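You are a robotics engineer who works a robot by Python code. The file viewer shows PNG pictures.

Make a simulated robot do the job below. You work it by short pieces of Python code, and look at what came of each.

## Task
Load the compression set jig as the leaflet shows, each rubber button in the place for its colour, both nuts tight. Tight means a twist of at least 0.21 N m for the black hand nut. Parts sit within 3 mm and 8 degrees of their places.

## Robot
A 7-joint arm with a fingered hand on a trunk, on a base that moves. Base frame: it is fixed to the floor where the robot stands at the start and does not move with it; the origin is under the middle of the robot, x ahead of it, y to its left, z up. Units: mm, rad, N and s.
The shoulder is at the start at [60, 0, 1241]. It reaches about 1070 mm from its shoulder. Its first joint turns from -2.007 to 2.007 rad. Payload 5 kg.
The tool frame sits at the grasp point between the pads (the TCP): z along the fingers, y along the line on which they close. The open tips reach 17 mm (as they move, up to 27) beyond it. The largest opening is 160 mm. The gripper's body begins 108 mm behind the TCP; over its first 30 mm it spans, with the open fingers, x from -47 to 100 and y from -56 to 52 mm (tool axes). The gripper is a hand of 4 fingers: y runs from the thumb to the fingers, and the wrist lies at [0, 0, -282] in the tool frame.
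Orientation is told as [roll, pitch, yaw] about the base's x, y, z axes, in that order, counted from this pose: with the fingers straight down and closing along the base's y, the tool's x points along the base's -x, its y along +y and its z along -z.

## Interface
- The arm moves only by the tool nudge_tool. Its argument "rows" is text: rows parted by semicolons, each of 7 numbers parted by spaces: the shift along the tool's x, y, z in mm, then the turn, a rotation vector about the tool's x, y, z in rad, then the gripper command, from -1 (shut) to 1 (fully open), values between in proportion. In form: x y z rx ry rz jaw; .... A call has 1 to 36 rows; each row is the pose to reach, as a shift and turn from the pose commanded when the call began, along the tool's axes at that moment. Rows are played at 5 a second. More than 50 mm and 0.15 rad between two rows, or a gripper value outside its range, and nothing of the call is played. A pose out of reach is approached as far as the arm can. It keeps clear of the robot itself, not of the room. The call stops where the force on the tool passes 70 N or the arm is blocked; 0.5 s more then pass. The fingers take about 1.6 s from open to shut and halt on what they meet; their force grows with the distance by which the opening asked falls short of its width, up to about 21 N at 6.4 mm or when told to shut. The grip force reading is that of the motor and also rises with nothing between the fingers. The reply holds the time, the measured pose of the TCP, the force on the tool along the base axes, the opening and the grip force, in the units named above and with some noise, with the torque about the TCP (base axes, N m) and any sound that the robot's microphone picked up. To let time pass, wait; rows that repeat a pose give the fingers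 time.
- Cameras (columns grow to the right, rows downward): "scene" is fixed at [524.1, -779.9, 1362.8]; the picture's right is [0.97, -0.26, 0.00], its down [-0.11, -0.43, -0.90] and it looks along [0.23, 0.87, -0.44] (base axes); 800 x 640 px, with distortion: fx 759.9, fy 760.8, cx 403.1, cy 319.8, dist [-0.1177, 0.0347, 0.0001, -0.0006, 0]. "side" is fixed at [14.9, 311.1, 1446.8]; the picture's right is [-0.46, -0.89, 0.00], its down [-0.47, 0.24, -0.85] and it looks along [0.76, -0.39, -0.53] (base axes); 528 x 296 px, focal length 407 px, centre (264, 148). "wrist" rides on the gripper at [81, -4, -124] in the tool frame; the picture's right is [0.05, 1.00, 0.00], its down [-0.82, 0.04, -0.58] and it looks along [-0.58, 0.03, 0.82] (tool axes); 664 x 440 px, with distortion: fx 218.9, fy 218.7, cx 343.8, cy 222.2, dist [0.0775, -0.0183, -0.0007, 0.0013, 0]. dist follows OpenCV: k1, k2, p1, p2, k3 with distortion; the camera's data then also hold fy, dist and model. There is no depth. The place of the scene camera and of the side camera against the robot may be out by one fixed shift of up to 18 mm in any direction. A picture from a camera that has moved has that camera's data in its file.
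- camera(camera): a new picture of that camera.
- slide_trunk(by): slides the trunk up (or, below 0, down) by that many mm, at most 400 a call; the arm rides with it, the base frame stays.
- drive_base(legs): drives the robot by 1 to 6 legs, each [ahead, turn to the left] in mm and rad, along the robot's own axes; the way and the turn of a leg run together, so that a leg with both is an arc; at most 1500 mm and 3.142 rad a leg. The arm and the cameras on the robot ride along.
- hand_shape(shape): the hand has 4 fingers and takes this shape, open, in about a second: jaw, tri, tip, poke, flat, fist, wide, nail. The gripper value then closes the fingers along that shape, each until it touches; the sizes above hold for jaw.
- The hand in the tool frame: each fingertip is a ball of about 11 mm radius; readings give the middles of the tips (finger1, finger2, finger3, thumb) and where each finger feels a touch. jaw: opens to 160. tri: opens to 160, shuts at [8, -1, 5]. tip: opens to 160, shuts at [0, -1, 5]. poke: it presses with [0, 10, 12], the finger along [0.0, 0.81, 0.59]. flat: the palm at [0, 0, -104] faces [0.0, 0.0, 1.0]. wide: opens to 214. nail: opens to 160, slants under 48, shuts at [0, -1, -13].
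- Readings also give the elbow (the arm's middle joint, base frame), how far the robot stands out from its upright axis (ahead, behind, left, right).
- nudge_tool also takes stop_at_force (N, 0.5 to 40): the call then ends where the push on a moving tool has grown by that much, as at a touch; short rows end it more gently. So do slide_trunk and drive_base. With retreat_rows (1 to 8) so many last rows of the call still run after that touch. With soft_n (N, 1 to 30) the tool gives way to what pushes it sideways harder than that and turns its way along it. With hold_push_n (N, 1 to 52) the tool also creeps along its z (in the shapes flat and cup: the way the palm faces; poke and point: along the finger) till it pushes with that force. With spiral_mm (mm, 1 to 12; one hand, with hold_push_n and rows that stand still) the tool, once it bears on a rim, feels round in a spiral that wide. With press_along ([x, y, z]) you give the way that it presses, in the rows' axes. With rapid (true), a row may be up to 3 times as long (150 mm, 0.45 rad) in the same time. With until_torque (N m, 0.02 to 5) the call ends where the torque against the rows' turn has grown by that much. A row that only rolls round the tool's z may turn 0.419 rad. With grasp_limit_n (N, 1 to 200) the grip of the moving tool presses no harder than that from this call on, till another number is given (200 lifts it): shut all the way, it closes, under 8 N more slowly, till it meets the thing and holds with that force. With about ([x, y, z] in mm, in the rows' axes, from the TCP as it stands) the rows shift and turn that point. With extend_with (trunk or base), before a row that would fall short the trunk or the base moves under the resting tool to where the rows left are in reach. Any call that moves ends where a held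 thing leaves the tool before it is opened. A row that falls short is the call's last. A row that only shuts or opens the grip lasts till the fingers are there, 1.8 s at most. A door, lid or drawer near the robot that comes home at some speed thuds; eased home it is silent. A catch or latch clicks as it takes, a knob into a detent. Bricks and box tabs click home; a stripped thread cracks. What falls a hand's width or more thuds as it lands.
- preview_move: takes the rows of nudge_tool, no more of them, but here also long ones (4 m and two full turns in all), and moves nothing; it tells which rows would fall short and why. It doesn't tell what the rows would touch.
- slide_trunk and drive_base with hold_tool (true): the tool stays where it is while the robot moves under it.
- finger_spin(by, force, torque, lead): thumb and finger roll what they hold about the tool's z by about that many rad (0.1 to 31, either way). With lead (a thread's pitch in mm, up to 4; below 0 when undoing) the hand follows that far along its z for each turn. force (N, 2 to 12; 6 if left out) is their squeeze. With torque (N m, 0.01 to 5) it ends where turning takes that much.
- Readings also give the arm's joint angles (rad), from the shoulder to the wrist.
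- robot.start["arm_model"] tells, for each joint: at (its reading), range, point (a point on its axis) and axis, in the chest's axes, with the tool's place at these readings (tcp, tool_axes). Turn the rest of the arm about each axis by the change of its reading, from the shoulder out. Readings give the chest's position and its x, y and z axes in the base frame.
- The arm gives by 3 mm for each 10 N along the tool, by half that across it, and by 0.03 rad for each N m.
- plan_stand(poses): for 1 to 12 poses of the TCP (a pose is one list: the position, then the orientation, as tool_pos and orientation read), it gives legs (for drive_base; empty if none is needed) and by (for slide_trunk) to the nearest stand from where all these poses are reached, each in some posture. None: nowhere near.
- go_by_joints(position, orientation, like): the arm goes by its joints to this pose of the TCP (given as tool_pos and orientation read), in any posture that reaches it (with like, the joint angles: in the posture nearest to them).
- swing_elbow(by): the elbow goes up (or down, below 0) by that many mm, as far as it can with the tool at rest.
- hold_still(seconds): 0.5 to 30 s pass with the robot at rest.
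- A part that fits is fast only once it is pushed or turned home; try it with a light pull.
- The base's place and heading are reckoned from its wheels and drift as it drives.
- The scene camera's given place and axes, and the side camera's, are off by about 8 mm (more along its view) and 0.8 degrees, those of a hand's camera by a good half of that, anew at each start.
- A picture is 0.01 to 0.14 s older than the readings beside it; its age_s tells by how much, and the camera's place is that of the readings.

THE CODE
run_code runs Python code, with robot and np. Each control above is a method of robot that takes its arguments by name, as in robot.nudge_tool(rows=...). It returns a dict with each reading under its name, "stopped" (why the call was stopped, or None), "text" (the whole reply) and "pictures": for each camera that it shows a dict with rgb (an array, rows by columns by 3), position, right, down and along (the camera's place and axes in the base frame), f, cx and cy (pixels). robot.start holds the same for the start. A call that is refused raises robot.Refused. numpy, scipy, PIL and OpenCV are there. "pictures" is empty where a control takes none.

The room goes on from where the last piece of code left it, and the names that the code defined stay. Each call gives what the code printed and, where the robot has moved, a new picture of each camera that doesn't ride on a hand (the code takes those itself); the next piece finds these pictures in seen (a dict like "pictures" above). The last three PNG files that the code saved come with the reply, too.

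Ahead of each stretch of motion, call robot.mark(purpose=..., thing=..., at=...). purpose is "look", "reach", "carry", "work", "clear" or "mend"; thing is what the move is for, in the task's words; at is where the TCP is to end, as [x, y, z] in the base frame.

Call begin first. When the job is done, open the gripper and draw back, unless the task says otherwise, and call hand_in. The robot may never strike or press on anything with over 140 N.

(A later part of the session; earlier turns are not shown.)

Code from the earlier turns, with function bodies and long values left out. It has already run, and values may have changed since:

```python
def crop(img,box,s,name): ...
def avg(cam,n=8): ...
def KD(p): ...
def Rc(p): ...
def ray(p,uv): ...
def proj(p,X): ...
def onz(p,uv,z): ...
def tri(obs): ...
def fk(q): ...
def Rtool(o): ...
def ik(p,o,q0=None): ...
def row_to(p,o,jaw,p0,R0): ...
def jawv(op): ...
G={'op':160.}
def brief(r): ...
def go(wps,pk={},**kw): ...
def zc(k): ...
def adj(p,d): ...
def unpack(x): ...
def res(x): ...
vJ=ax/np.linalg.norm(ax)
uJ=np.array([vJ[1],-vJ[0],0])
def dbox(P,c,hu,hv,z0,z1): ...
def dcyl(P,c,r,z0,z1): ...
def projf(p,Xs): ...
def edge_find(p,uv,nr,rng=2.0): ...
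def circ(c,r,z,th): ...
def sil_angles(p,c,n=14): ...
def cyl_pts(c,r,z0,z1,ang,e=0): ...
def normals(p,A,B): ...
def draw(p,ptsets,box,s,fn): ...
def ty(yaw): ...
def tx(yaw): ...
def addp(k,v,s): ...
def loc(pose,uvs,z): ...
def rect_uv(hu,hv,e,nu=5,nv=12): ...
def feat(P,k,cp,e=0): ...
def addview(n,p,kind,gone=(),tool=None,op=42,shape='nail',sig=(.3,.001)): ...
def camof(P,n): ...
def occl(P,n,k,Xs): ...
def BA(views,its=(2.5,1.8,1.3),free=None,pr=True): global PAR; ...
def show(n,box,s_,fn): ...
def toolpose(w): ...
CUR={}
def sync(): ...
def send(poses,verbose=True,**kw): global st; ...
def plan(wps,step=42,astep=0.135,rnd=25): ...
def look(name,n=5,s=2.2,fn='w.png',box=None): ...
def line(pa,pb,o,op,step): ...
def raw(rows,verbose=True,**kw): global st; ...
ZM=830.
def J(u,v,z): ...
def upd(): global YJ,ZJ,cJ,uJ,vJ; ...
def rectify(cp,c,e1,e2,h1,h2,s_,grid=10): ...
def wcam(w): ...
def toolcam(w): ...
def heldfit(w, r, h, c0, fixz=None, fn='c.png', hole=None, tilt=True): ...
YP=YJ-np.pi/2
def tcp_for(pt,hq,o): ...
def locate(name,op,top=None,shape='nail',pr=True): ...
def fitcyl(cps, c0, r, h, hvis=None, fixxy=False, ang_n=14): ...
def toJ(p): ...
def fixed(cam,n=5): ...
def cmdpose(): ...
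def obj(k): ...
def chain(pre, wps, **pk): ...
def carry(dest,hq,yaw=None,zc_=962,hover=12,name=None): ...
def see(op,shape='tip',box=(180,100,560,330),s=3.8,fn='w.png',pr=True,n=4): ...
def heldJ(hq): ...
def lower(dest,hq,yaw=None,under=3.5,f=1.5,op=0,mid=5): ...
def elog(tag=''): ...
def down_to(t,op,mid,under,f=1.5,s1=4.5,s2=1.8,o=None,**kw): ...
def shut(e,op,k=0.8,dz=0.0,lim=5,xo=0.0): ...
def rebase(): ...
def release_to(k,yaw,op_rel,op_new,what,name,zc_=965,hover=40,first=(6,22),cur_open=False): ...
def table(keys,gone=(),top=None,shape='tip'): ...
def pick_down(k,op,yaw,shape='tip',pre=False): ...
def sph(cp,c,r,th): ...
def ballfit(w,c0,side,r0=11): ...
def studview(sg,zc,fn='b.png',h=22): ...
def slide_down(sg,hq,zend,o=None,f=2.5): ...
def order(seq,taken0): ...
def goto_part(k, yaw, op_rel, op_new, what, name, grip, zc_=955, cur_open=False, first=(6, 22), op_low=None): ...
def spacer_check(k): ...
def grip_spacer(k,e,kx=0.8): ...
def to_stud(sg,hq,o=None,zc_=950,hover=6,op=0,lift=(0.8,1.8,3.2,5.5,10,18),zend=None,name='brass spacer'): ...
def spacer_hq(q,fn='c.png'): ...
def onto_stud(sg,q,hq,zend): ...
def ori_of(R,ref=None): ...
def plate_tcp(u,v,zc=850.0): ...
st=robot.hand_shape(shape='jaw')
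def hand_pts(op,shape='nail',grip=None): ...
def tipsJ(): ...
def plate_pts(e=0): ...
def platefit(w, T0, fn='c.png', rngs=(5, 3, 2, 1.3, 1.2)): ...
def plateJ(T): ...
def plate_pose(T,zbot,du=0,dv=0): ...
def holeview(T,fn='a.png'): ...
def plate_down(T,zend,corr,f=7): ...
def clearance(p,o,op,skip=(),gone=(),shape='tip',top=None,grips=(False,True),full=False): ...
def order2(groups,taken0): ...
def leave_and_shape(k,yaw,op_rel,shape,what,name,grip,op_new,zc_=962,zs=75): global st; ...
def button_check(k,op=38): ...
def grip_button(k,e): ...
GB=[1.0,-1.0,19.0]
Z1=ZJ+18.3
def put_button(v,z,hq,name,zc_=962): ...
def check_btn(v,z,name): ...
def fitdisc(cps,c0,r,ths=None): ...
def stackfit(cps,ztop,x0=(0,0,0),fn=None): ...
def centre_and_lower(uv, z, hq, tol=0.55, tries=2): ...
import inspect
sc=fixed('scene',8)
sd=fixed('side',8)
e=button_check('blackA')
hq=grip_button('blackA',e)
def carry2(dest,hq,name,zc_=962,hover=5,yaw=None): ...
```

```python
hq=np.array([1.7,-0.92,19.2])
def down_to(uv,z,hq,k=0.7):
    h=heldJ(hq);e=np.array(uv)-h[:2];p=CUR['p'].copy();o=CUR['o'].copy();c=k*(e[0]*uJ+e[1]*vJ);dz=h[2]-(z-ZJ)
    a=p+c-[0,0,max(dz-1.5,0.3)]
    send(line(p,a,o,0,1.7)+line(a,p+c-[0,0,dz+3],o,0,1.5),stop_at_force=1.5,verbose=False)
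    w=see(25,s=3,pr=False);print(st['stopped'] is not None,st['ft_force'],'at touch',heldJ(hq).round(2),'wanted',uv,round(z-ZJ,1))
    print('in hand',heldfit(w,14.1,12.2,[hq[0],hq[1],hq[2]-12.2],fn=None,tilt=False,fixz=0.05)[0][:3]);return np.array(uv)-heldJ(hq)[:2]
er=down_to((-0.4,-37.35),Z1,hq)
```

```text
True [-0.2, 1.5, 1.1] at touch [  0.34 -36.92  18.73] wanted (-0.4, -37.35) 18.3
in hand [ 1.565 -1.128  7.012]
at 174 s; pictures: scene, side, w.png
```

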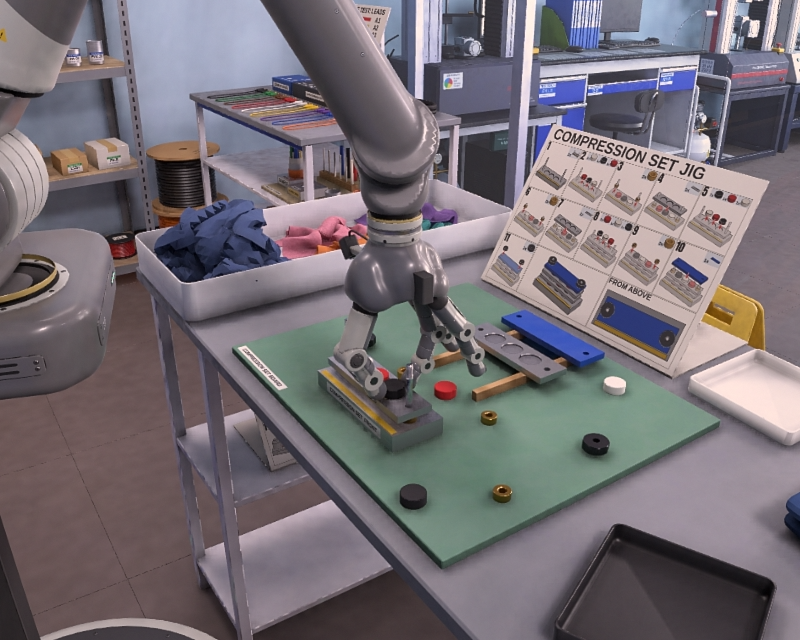

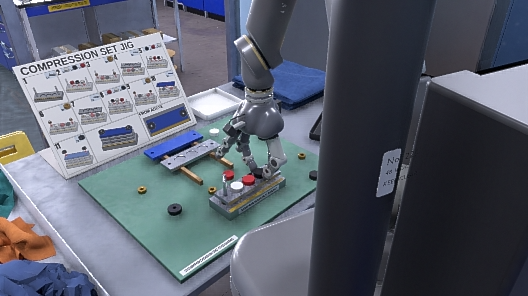

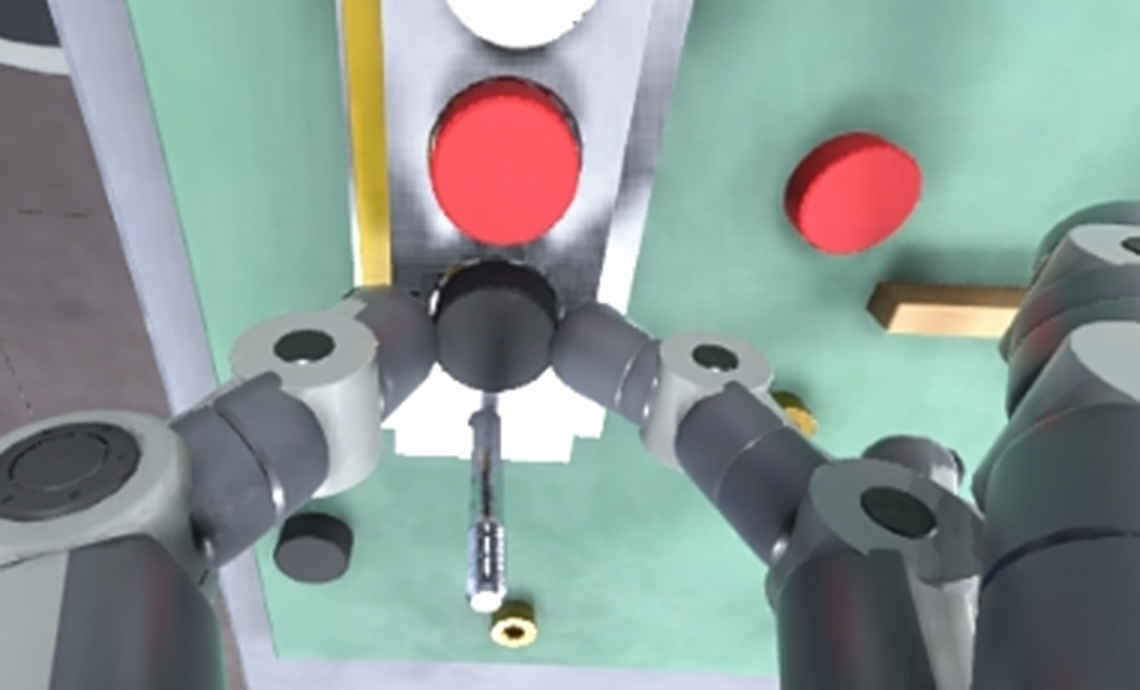

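```python
def release_btn(v,z,name):
    robot.mark(purpose='clear',thing=name,at=np.r_[CUR['p'][:2],975].round(1).tolist())
    raw('0 0 0 0 0 0 %.4f'%jawv(38),verbose=False)
    w=see(38,box=(270,160,420,300),s=7,fn='a.png',pr=False)
    c0=CUR['R'].T@(J(0,v,z+9.4)-CUR['p'])
    q=heldfit(w,14.1,12.2,c0,fn=None,tilt=True,fixz=1.0);print('wrist',q[0].round(3),heldJ(q[0][:3]).round(2)-[0,v,z-ZJ])
    sc=fixed('scene',8);sd=fixed('side',8);r=fitdisc([sc,sd],J(0,v,z+9.4),14.1)[0];print('fixed',(toJ(r[:3])-[0,v,z-ZJ]).round(2),r[3:].round(3))
    crop(sc['rgb'],(330,335,450,425),9,'b.png')
release_btn(-37.35,Z1,'black rubber button')
```

```text
wrist [ 3.313 -1.39   6.511  0.035  0.093] [-0.68  1.24 12.82]
fixed [-0.39 -0.15  9.15] [0.011 0.01 ]
at 176 s; pictures: scene, side, a.png, b.png
```

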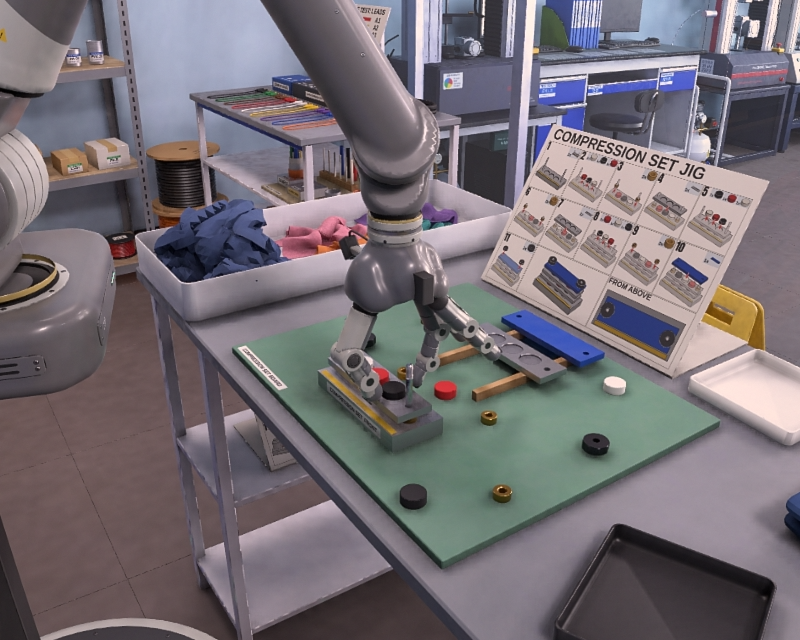

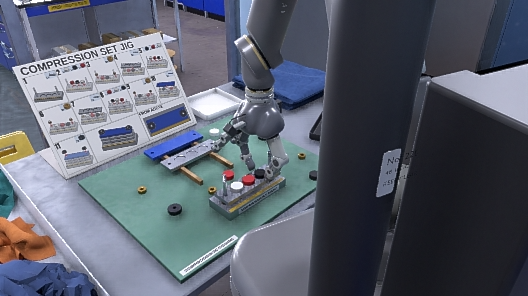

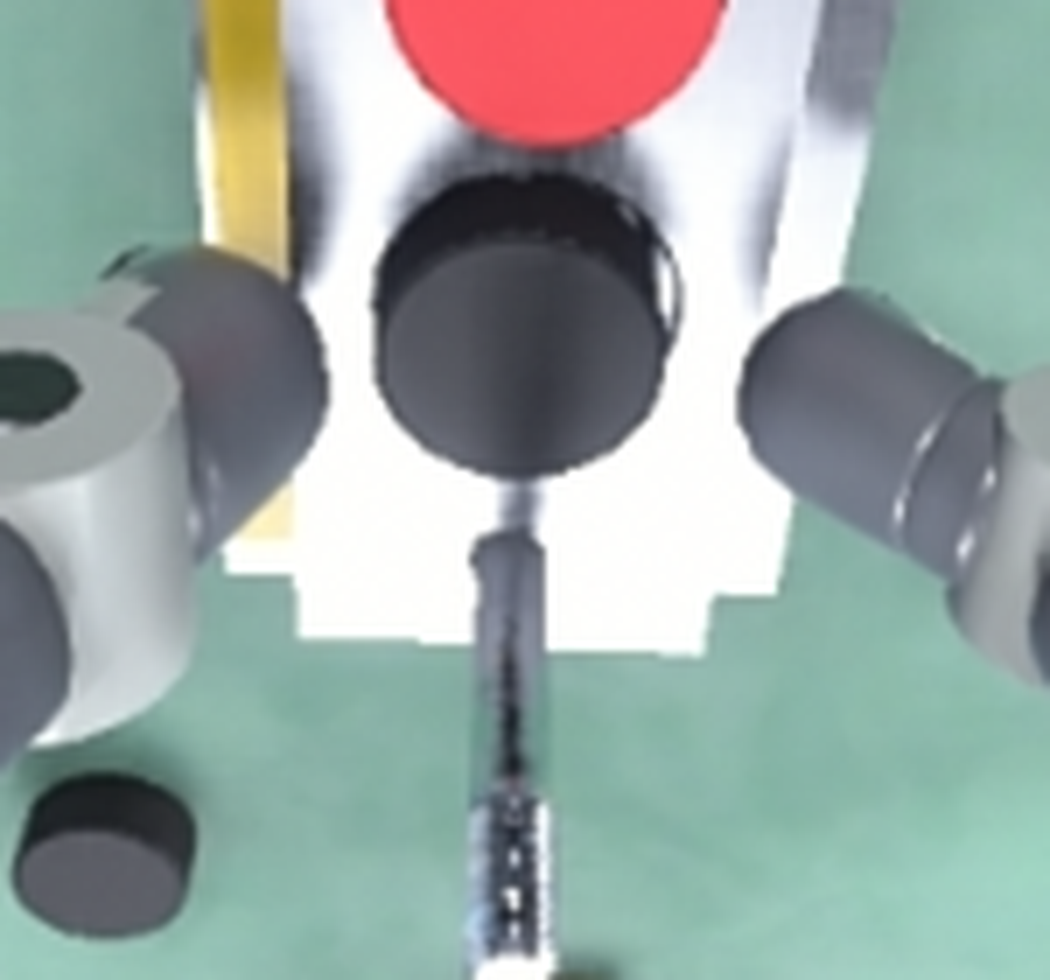

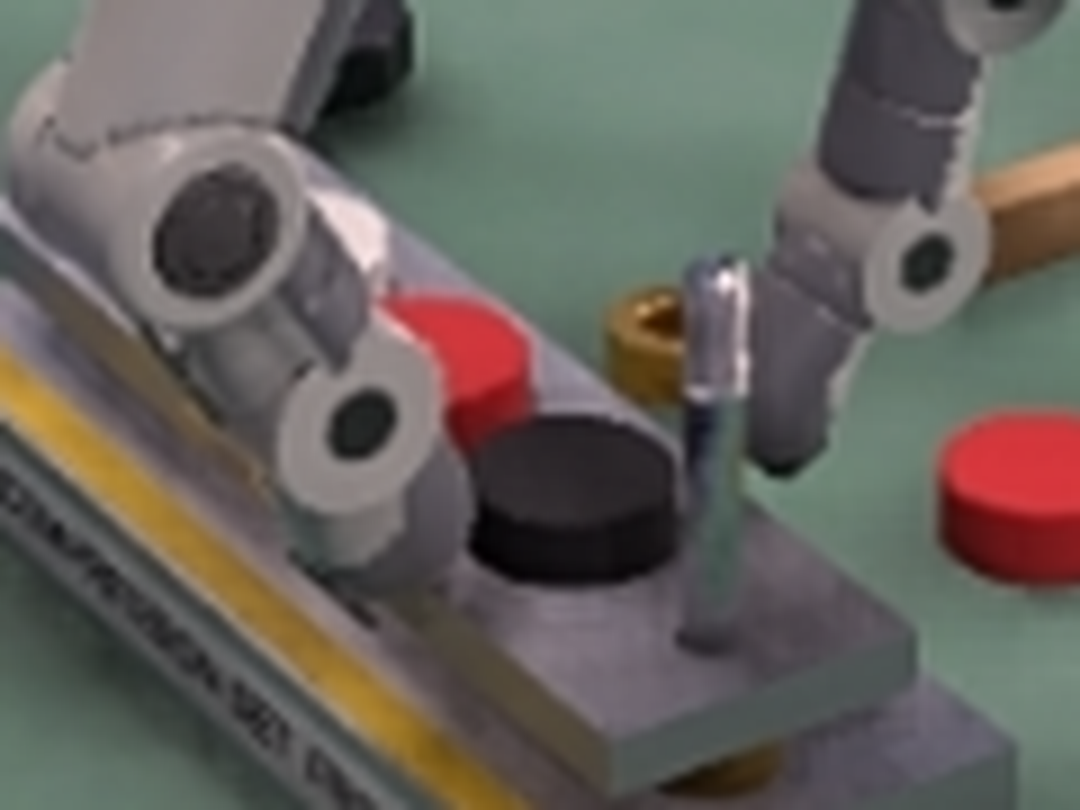

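```python
def leave_and_shape(k,yaw,op_rel,shape,what,name,grip,op_new,zc_=962,zs=75,cur_open=False):
    global st
    o2=np.array([0,0,yaw]);t=obj(k)-Rtool(o2)@np.array(grip)
    if not cur_open:
        robot.mark(purpose='clear',thing=what,at=np.r_[CUR['p'][:2],zc_].round(1).tolist())
        raw('0 0 0 0 0 0 %.4f'%jawv(op_rel),verbose=False)
    robot.mark(purpose='reach',thing=name,at=t.round(1).tolist())
    rebase();p=CUR['p'].copy();o=CUR['o'].copy();dirv=np.r_[(t-p)[:2],0];L=np.linalg.norm(dirv);dirv/=L
    send(chain([(p+[0,0,6],o,op_rel),(p+[0,0,22],o,op_rel)],[(np.r_[p[:2],zc_],o,op_rel),(np.r_[(t-dirv*min(40,L/4))[:2],zc_-5],o2,op_rel),(np.r_[t[:2],max(ZM+zs,t[2]+56)],o2,op_rel)],rnd=24),verbose=False)
    st=robot.hand_shape(shape=shape);G['op']=160;sync();rebase();h=CUR['p'][2]-t[2]
    zz=list(np.linspace(h-1,h-14,7))+list(np.linspace(h-19,12,3 if h<65 else 4))+[7,3.5,1.2,0]
    send([(t+[0,0,z],o2,op_new) for z in zz])
GS=[1.8,-2.3,5.2]
print(toJ(obj('sp6')),toJ(obj('sp2')))
```

```text
[  19.986 -218.462  -25.081] [195.698 168.214 -25.081]
at 176 s; pictures: none, as the robot has not moved
```

```python
leave_and_shape('sp6',-1.25,38,'nail','black rubber button','brass spacer',GS,30,cur_open=True)
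e=spacer_check('sp6')
```

```text
t 182.5 pos [790.1, -199.4, 835.7] ori [-0.001, 0.002, -1.251] F [0.0, 0.5, -1.6] T [-0.03, 0.02, 0.03] open 30.3 ff 0.0 stop None
   tips [[30.7, 123.0, -13.0], [0.5, 25.2, -12.0], [-30.3, 122.4, -12.4], [-0.5, -28.1, -14.2]]
   > joints allow a turn about the tool's z of: [5.411, -2.618]
   cam pose [ 790.6 -200.3  834.9] [-0.     0.003 -1.252] err [ 0.5  0.3 -0.3]
W77 seen [ 789.84 -201.13  834.75] [-0.001  0.003 -1.252] minus reported [-0.79 -0.87 -0.14]
part [ 2.2  -1.9   4.76]
(array([ 2.357, -2.076, -4.94 , -0.   , -0.   ]), np.float64(0.1486151903941822), np.int64(58))
 cmd [ 791.1 -200.1  836.7] seen-cmd [-1.22 -1.07 -1.95] [ 0.003  0.002 -0.002] tool_pos-cmd [-1.   0.7 -1. ]
at 183 s; pictures: scene, side, a.png
```

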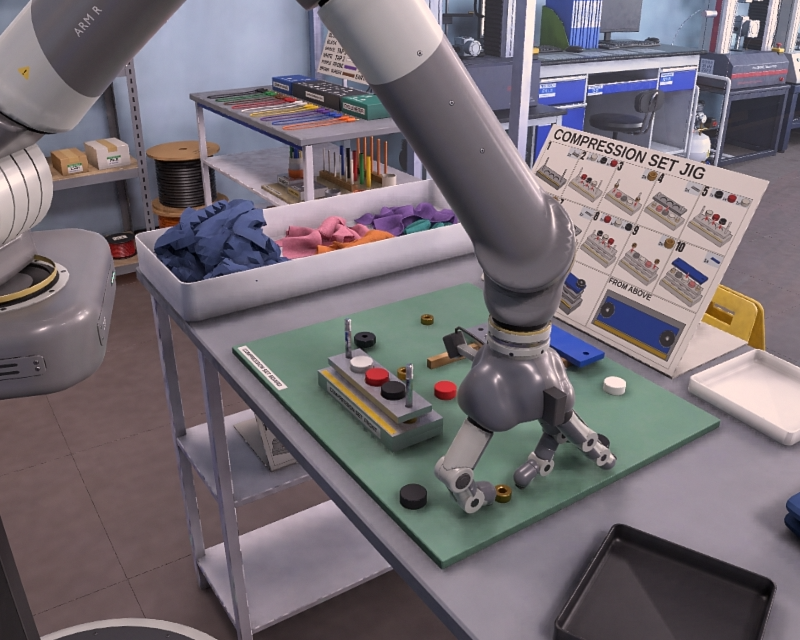

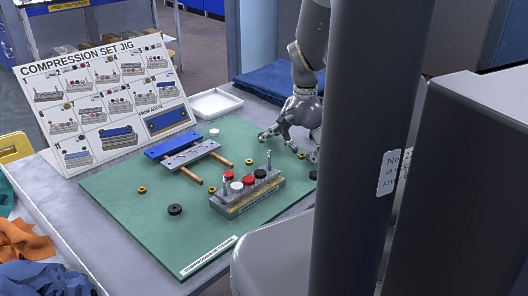

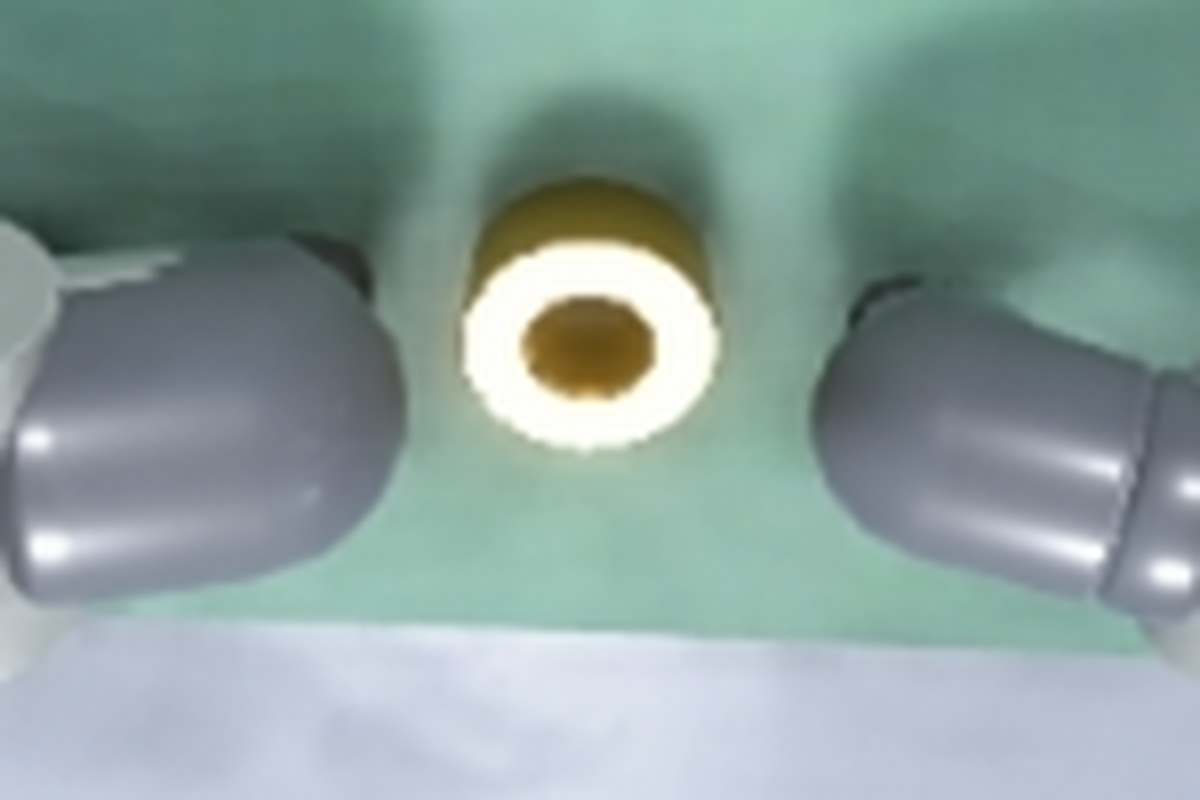

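```python
q=grip_spacer('sp6',e)
if 8<st['opening']<13:
    to_stud(-1,q[:3]+[0,0,10.2],zend=Z1)
    q,hq=spacer_hq(q+[0,0,0.6,0,0])
```

```text
t 184.0 pos [792.3, -201.2, 835.9] ori [-0.001, 0.002, -1.25] F [-0.5, -1.2, 2.4] T [0.01, 0.0, 0.01] open 11.6 ff 5.3 stop None
   tips [[30.1, 114.8, -7.0], [0.2, 13.8, -12.1], [-29.6, 116.3, -8.4], [-0.3, -20.4, -13.6]]
   > touch: [-, [0.0, 7.2, -4.3], -, [3.5, -12.9, -2.2]]
   > joints allow a turn about the tool's z of: [5.411, -2.618]
   cam pose [ 791.6 -200.3  835.1] [-0.     0.002 -1.252]
W78 seen [ 790.81 -201.38  835.18] [-0.001  0.002 -1.252] minus reported [-0.78 -1.1   0.1 ]
(array([ 3.086, -2.871, -4.515,  0.013, -0.01 ]), np.float64(0.11680172639483792), np.int64(53))
t 187.5 pos [725.2, -66.4, 943.6] ori [-0.002, 0.004, -1.252] F [0.2, -0.4, -0.1] T [0.01, 0.0, -0.02] open 9.9 ff 5.1 stop None
   tips [[29.4, 102.7, 0.6], [0.2, 13.8, -12.1], [-29.8, 102.6, 2.3], [0.1, -20.7, -13.0]]
   > touch: [-, [-0.3, 7.7, -3.1], -, [3.1, -12.3, -2.0]]
   > joints allow a turn about the tool's z of: [5.76, -2.967]
   cam pose [724.8 -65.9 940.8] [-0.001  0.002 -1.252] err [-0.1  1.3  1.1]
W79 seen [724.17 -66.7  942.31] [-0.001 -0.    -1.251] minus reported [-0.63 -0.77  1.53]
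(array([ 2.975, -2.61 , -3.745, -0.012,  0.006]), np.float64(0.1290603476349429), np.int64(54))
hq [ 3.   -2.55  5.85] at [ -0.22 -69.35  81.38]
 cmd [725.2 -66.7 940.9] seen-cmd [-1.02  0.02  1.39] [-0.     0.002 -0.004] tool_pos-cmd [0.  0.3 2.7]
at 187 s; pictures: scene, side, a.png, c.png
```

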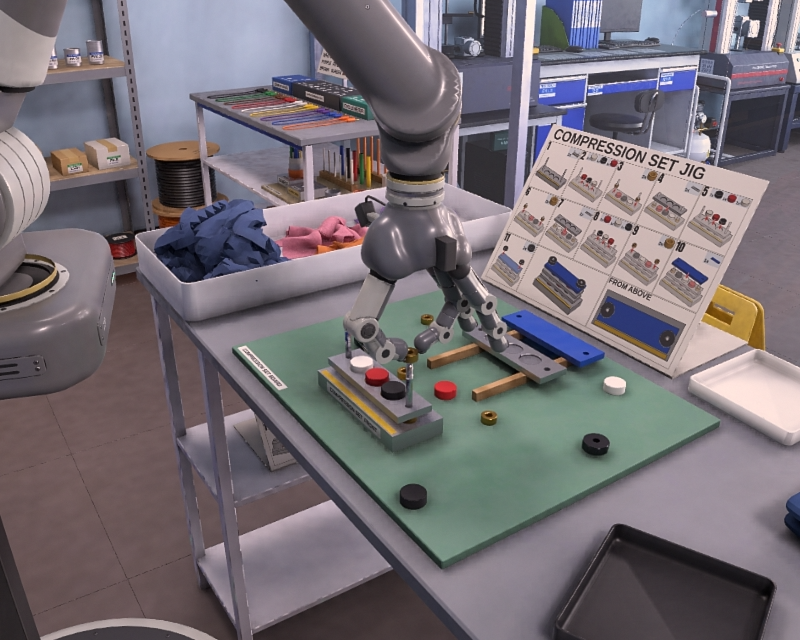

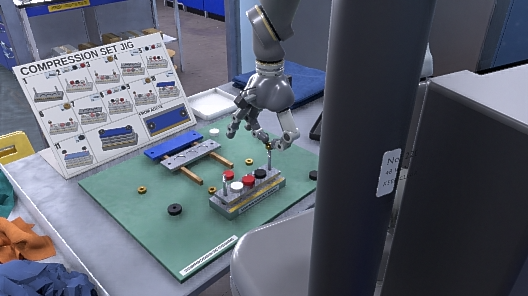

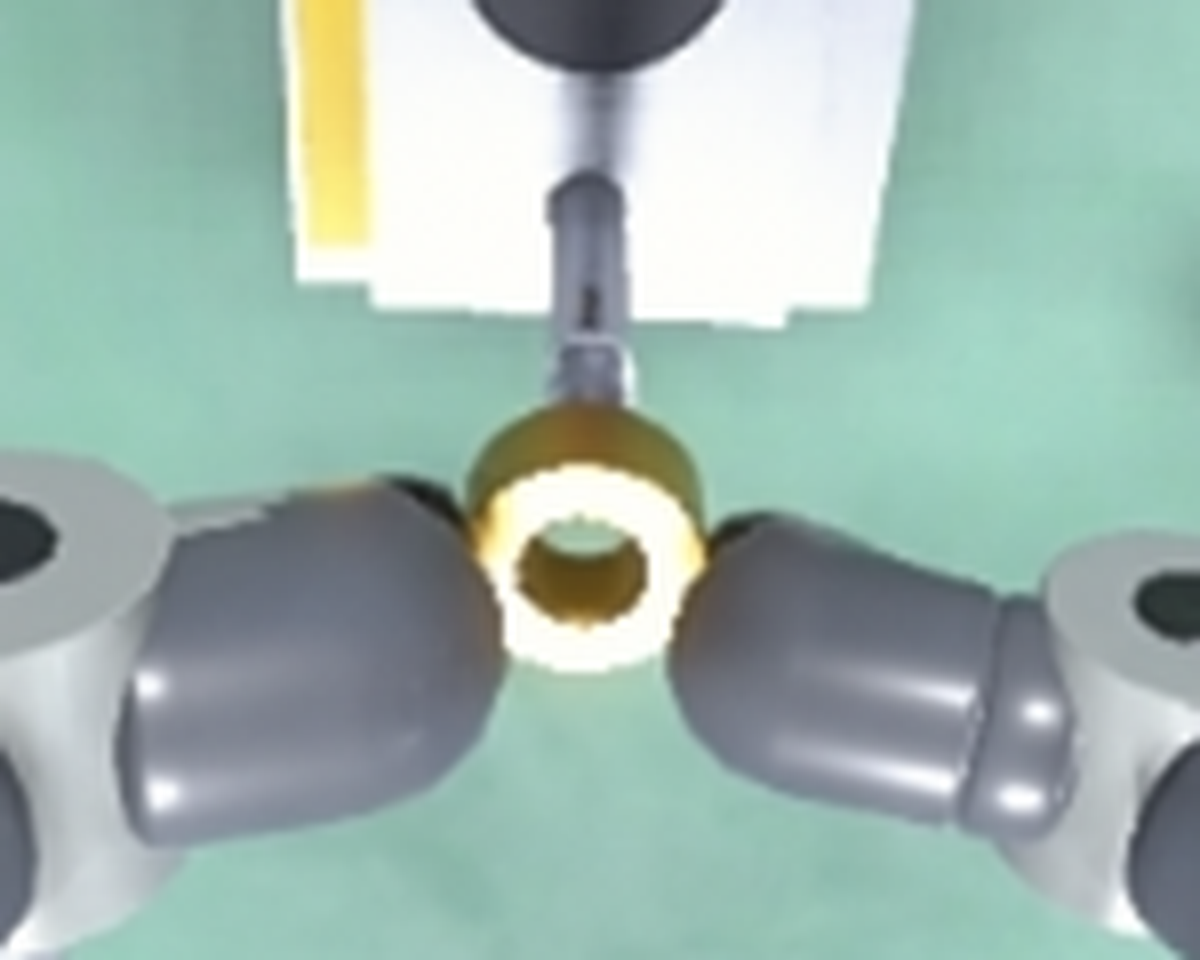

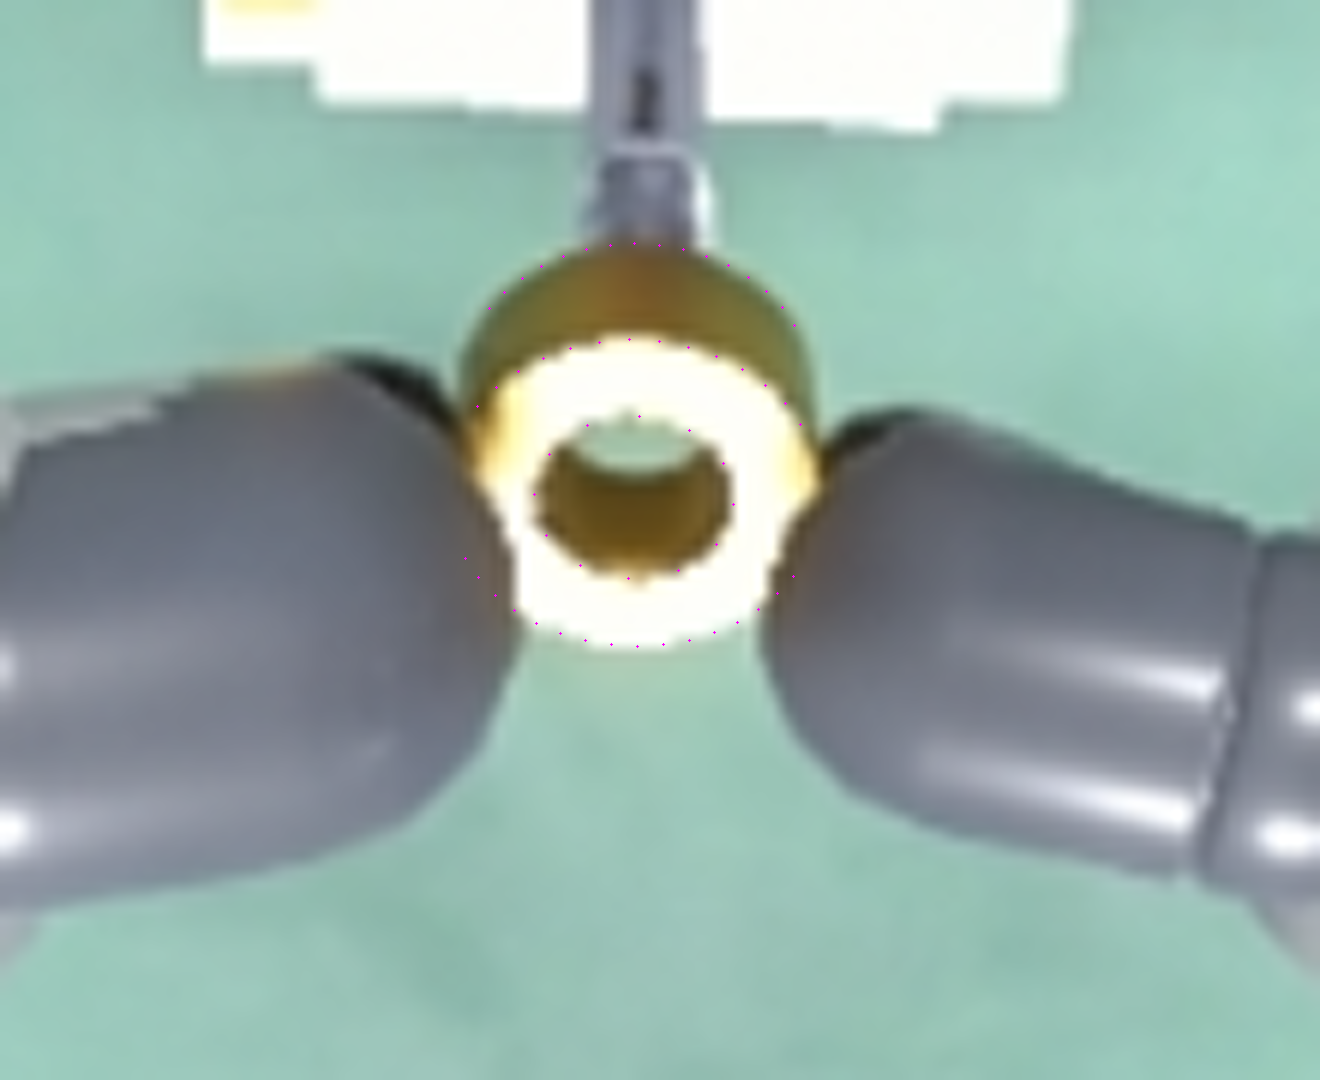

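```python
q,hq,ok=onto_stud(-1,q,hq,Z1)
```

```text
t 188.5 pos [726.5, -68.0, 937.9] ori [-0.001, 0.001, -1.248] F [0.3, 1.0, -0.1] T [-0.04, 0.01, -0.04] open 9.9 ff 4.9 stop None
   tips [[29.4, 102.7, 0.6], [0.2, 13.8, -12.1], [-29.8, 102.6, 2.3], [0.1, -20.7, -13.0]]
   > touch: [-, [0.0, 7.3, -3.0], -, [2.5, -12.4, -2.1]]
   > joints allow a turn about the tool's z of: [5.76, -2.967]
   cam pose [725.  -67.2 935.4] [-0.001  0.002 -1.252] err [0.5 0.1 0. ]
W80 seen [724.42 -67.9  936.46] [-0.001  0.    -1.251] minus reported [-0.62 -0.73  1.11]
(array([ 2.931, -2.607, -3.692, -0.011,  0.004]), np.float64(0.13423021203418345), np.int64(54))
hq [ 2.95 -2.55  5.91] at [ -0.36 -70.61  75.48]
 cmd [725.4 -66.8 936.6] seen-cmd [-0.98 -1.09 -0.14] [-0.001  0.002 -0.004] tool_pos-cmd [ 1.1 -1.2  1.3]
t 193.2 pos [726.5, -66.0, 880.7] ori [-0.001, 0.001, -1.248] F [0.4, -0.5, 0.8] T [0.02, 0.02, 0.03] open 10.4 ff 5.6 stop stopped in row 21: the force on the tool changed by as much as was asked; the commanded pose now lies on the row's line, as far along as the tool got
   tips [[29.4, 102.7, 0.6], [0.2, 13.8, -12.1], [-29.8, 102.6, 2.3], [0.1, -20.7, -13.0]]
   > touch: [-, [-1.0, 7.0, -3.3], -, [3.0, -12.7, -1.9]]
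   > joints allow a turn about the tool's z of: [5.411, -2.967]
   > stopped in row 21: the force on the tool changed by as much as was asked; the commanded pose now lies on the row's line, as far along as the tool got
   cam pose [726.8 -66.  879.6] [-0.002  0.002 -1.251] err [2.2 1.4 3.4]
W81 seen [724.8  -66.73 880.33] [-0.001  0.001 -1.25 ] minus reported [-1.97 -0.75  0.68]
spacer foot [  0.37 -69.63  19.34] wanted 18.299999999999955
at 193 s; pictures: scene, side, a.png, b.png
```

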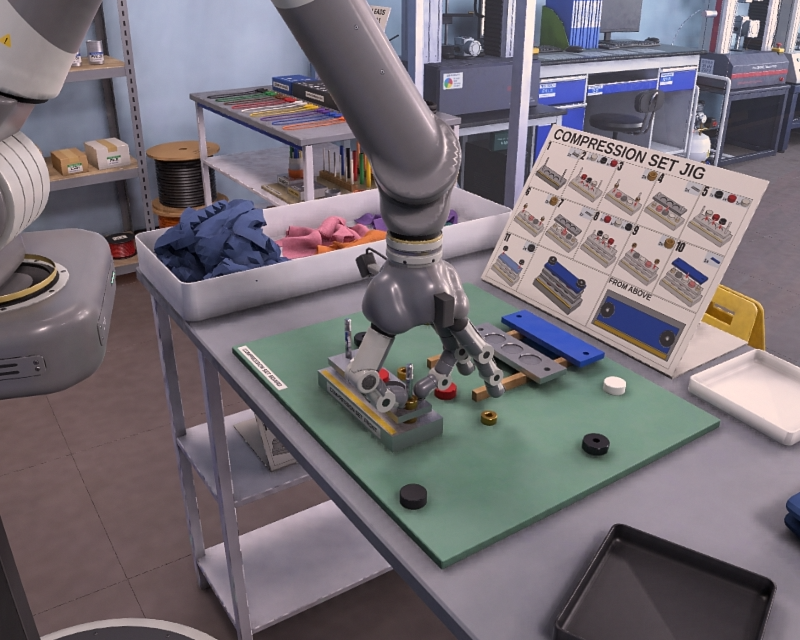

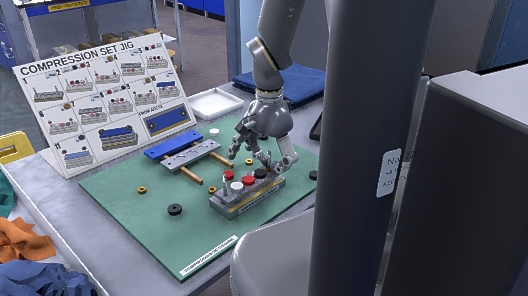

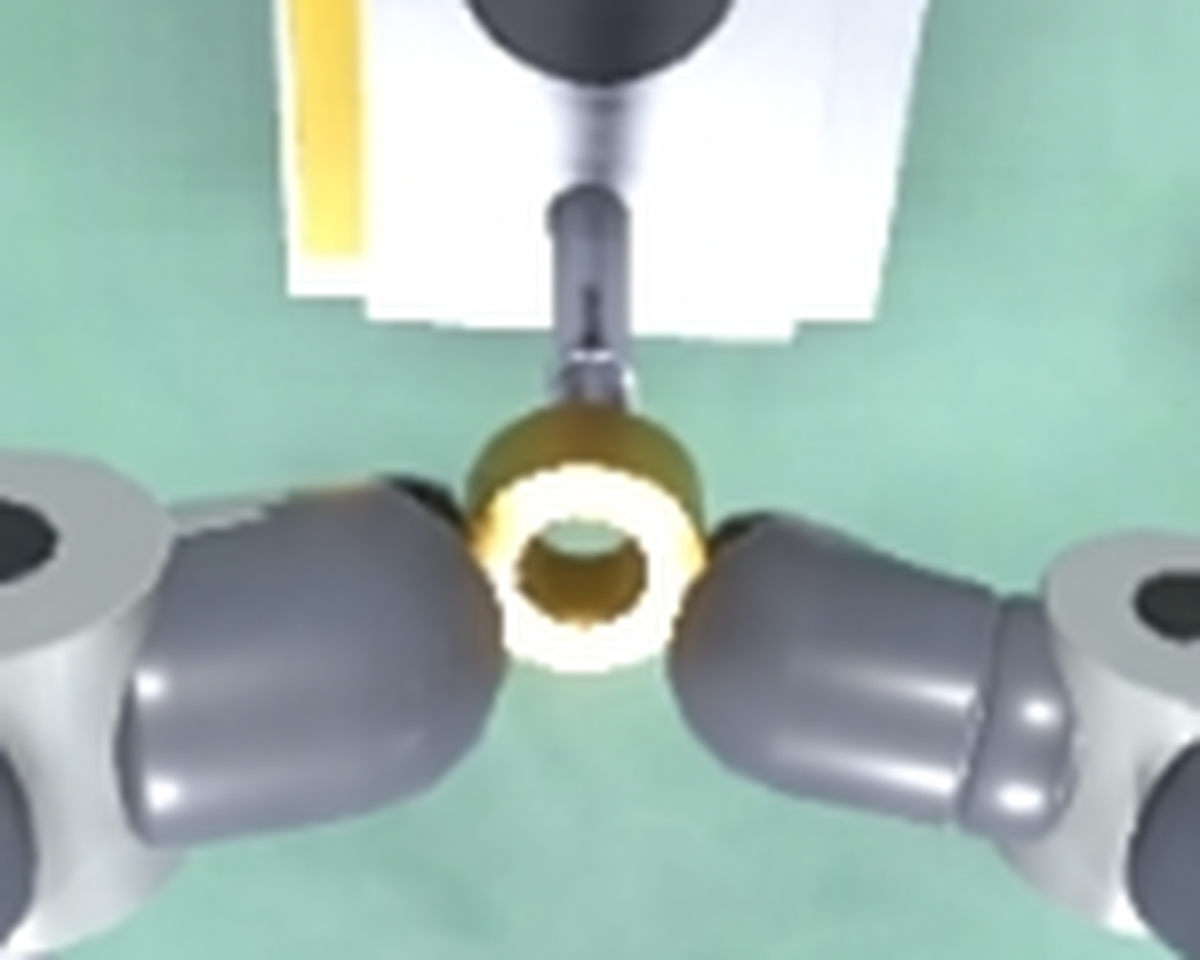

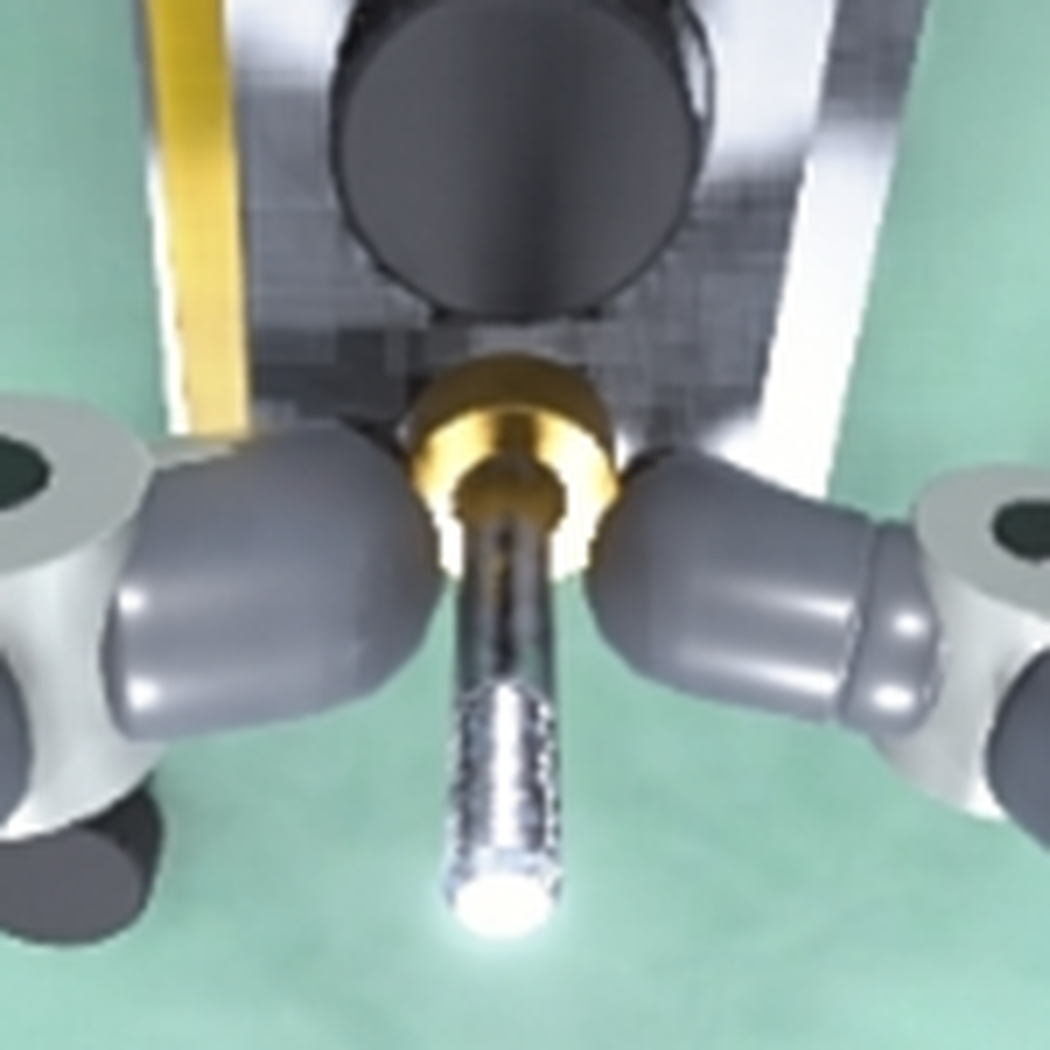

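```python
goto_part('sp2',-1.25,30,30,'brass spacer','brass spacer',GS,zc_=958,first=(6,22,44))
e=spacer_check('sp2')
```

```text
t 198.9 pos [833.8, 222.9, 836.7] ori [-0.001, 0.001, -1.248] F [0.1, -0.1, 0.5] T [-0.02, 0.0, 0.04] open 30.1 ff 0.1 stop None
   tips [[29.8, 123.7, -15.6], [0.1, 26.9, -11.6], [-29.9, 123.4, -14.8], [0.3, -28.4, -13.5]]
   > joints allow a turn about the tool's z of: [4.363, -3.316]
   cam pose [834.  222.5 835.8] [-0.     0.    -1.251] err [0.2 0.6 0.6]
W82 seen [832.9  221.92 835.21] [-0.001  0.001 -1.25 ] minus reported [-1.13 -0.57 -0.63]
part [ 1.46 -1.44  5.22]
(array([ 1.589, -1.285, -4.515,  0.   , -0.   ]), np.float64(0.15840752241989964), np.int64(58))
 cmd [834.3 222.3 836.7] seen-cmd [-1.35 -0.38 -1.46] [ 0.     0.002 -0.   ] tool_pos-cmd [-0.5  0.6  0. ]
at 199 s; pictures: scene, side, a.png
```

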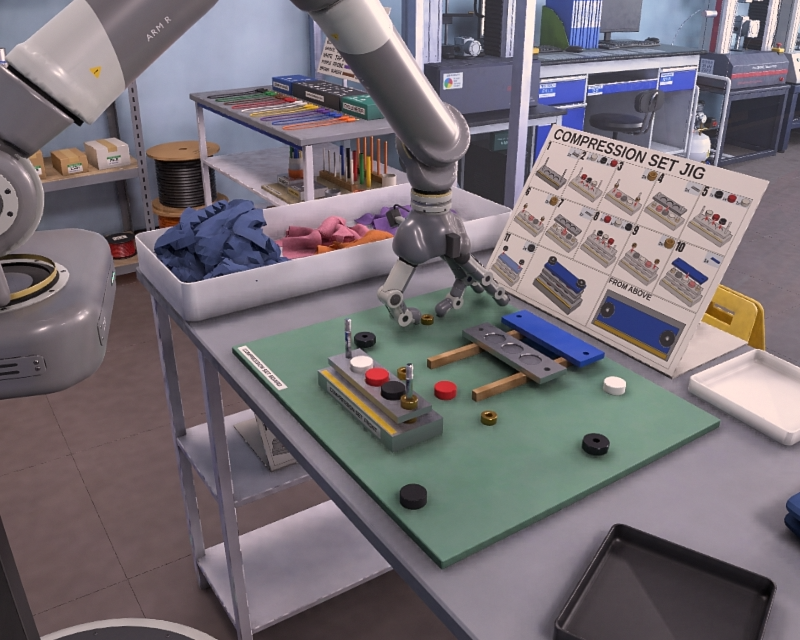

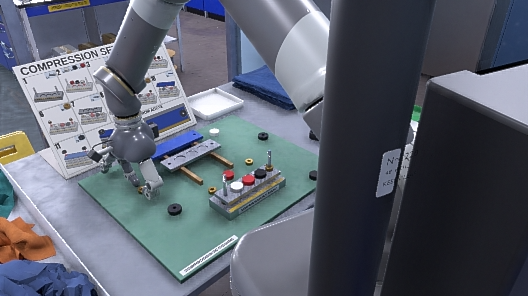

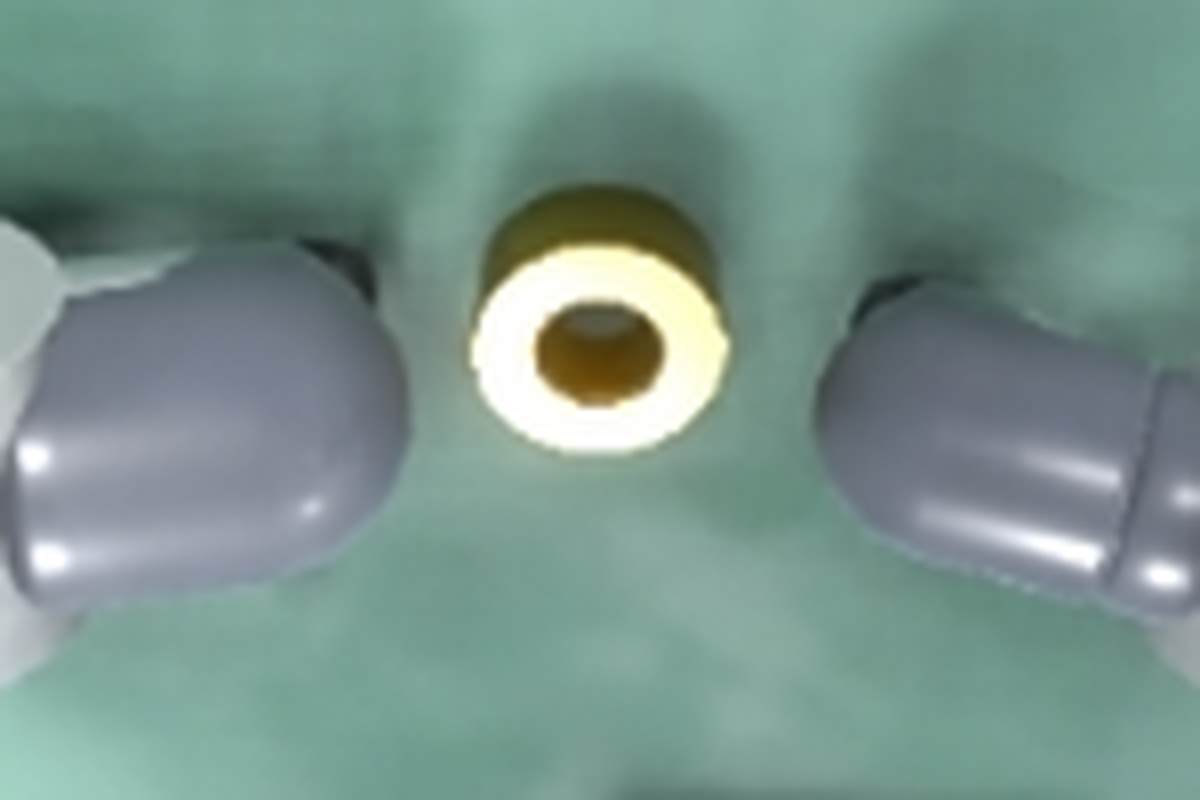

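```python
q=grip_spacer('sp2',e)
if 8<st['opening']<13:
    to_stud(1,q[:3]+[0,0,10.2],zend=Z1)
    q,hq=spacer_hq(q+[0,0,0.6,0,0],fn=None)
```

```text
t 200.6 pos [834.1, 223.0, 836.9] ori [-0.003, 0.002, -1.251] F [-1.5, -1.0, 3.4] T [-0.01, -0.12, 0.06] open 11.9 ff 5.1 stop None
   tips [[30.7, 112.8, -5.0], [0.1, 13.9, -12.0], [-29.3, 113.3, -4.6], [-0.1, -20.8, -13.3]]
   > touch: [[29.4, 112.7, 4.6], [2.0, 6.9, -3.9], [-29.5, 112.9, 3.4], [-2.4, -11.4, -2.6]]
   > joints allow a turn about the tool's z of: [4.363, -3.316]
   cam pose [834.3 222.7 836. ] [ 0.     0.    -1.252]
W83 seen [833.13 222.05 835.38] [-0.002  0.001 -1.251] minus reported [-1.19 -0.64 -0.67]
(array([ 1.551, -2.445, -4.212, -0.002, -0.008]), np.float64(0.1086035722948919), np.int64(54))
t 204.7 pos [681.6, 67.3, 940.2] ori [-0.001, 0.001, -1.25] F [-0.8, -0.7, 0.6] T [-0.03, 0.02, 0.04] open 10.4 ff 5.1 stop None
   tips [[30.4, 102.7, 0.9], [0.1, 13.9, -12.0], [-31.1, 100.4, 3.1], [-0.1, -20.3, -12.9]]
   > touch: [-, [2.2, 7.3, -2.4], -, [-0.7, -13.0, -2.6]]
   > joints allow a turn about the tool's z of: [5.236, -3.316]
   cam pose [679.5  67.6 938.6] [-0.002  0.003 -1.252] err [-0.   0.7 -1.4]
W84 seen [680.05  66.36 939.73] [-0.    0.   -1.25] minus reported [ 0.52 -1.2   1.14]
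(array([ 1.412, -2.088, -3.519,  0.03 ,  0.017]), np.float64(0.1253069354040873), np.int64(50))
hq [ 1.49 -2.23  6.08] at [ 0.55 69.33 78.57]
 cmd [680.2  67.8 941.7] seen-cmd [-0.15 -1.44 -1.96] [ 0.001  0.001 -0.003] tool_pos-cmd [ 1.4 -0.5 -1.5]
at 205 s; pictures: scene, side, a.png
```

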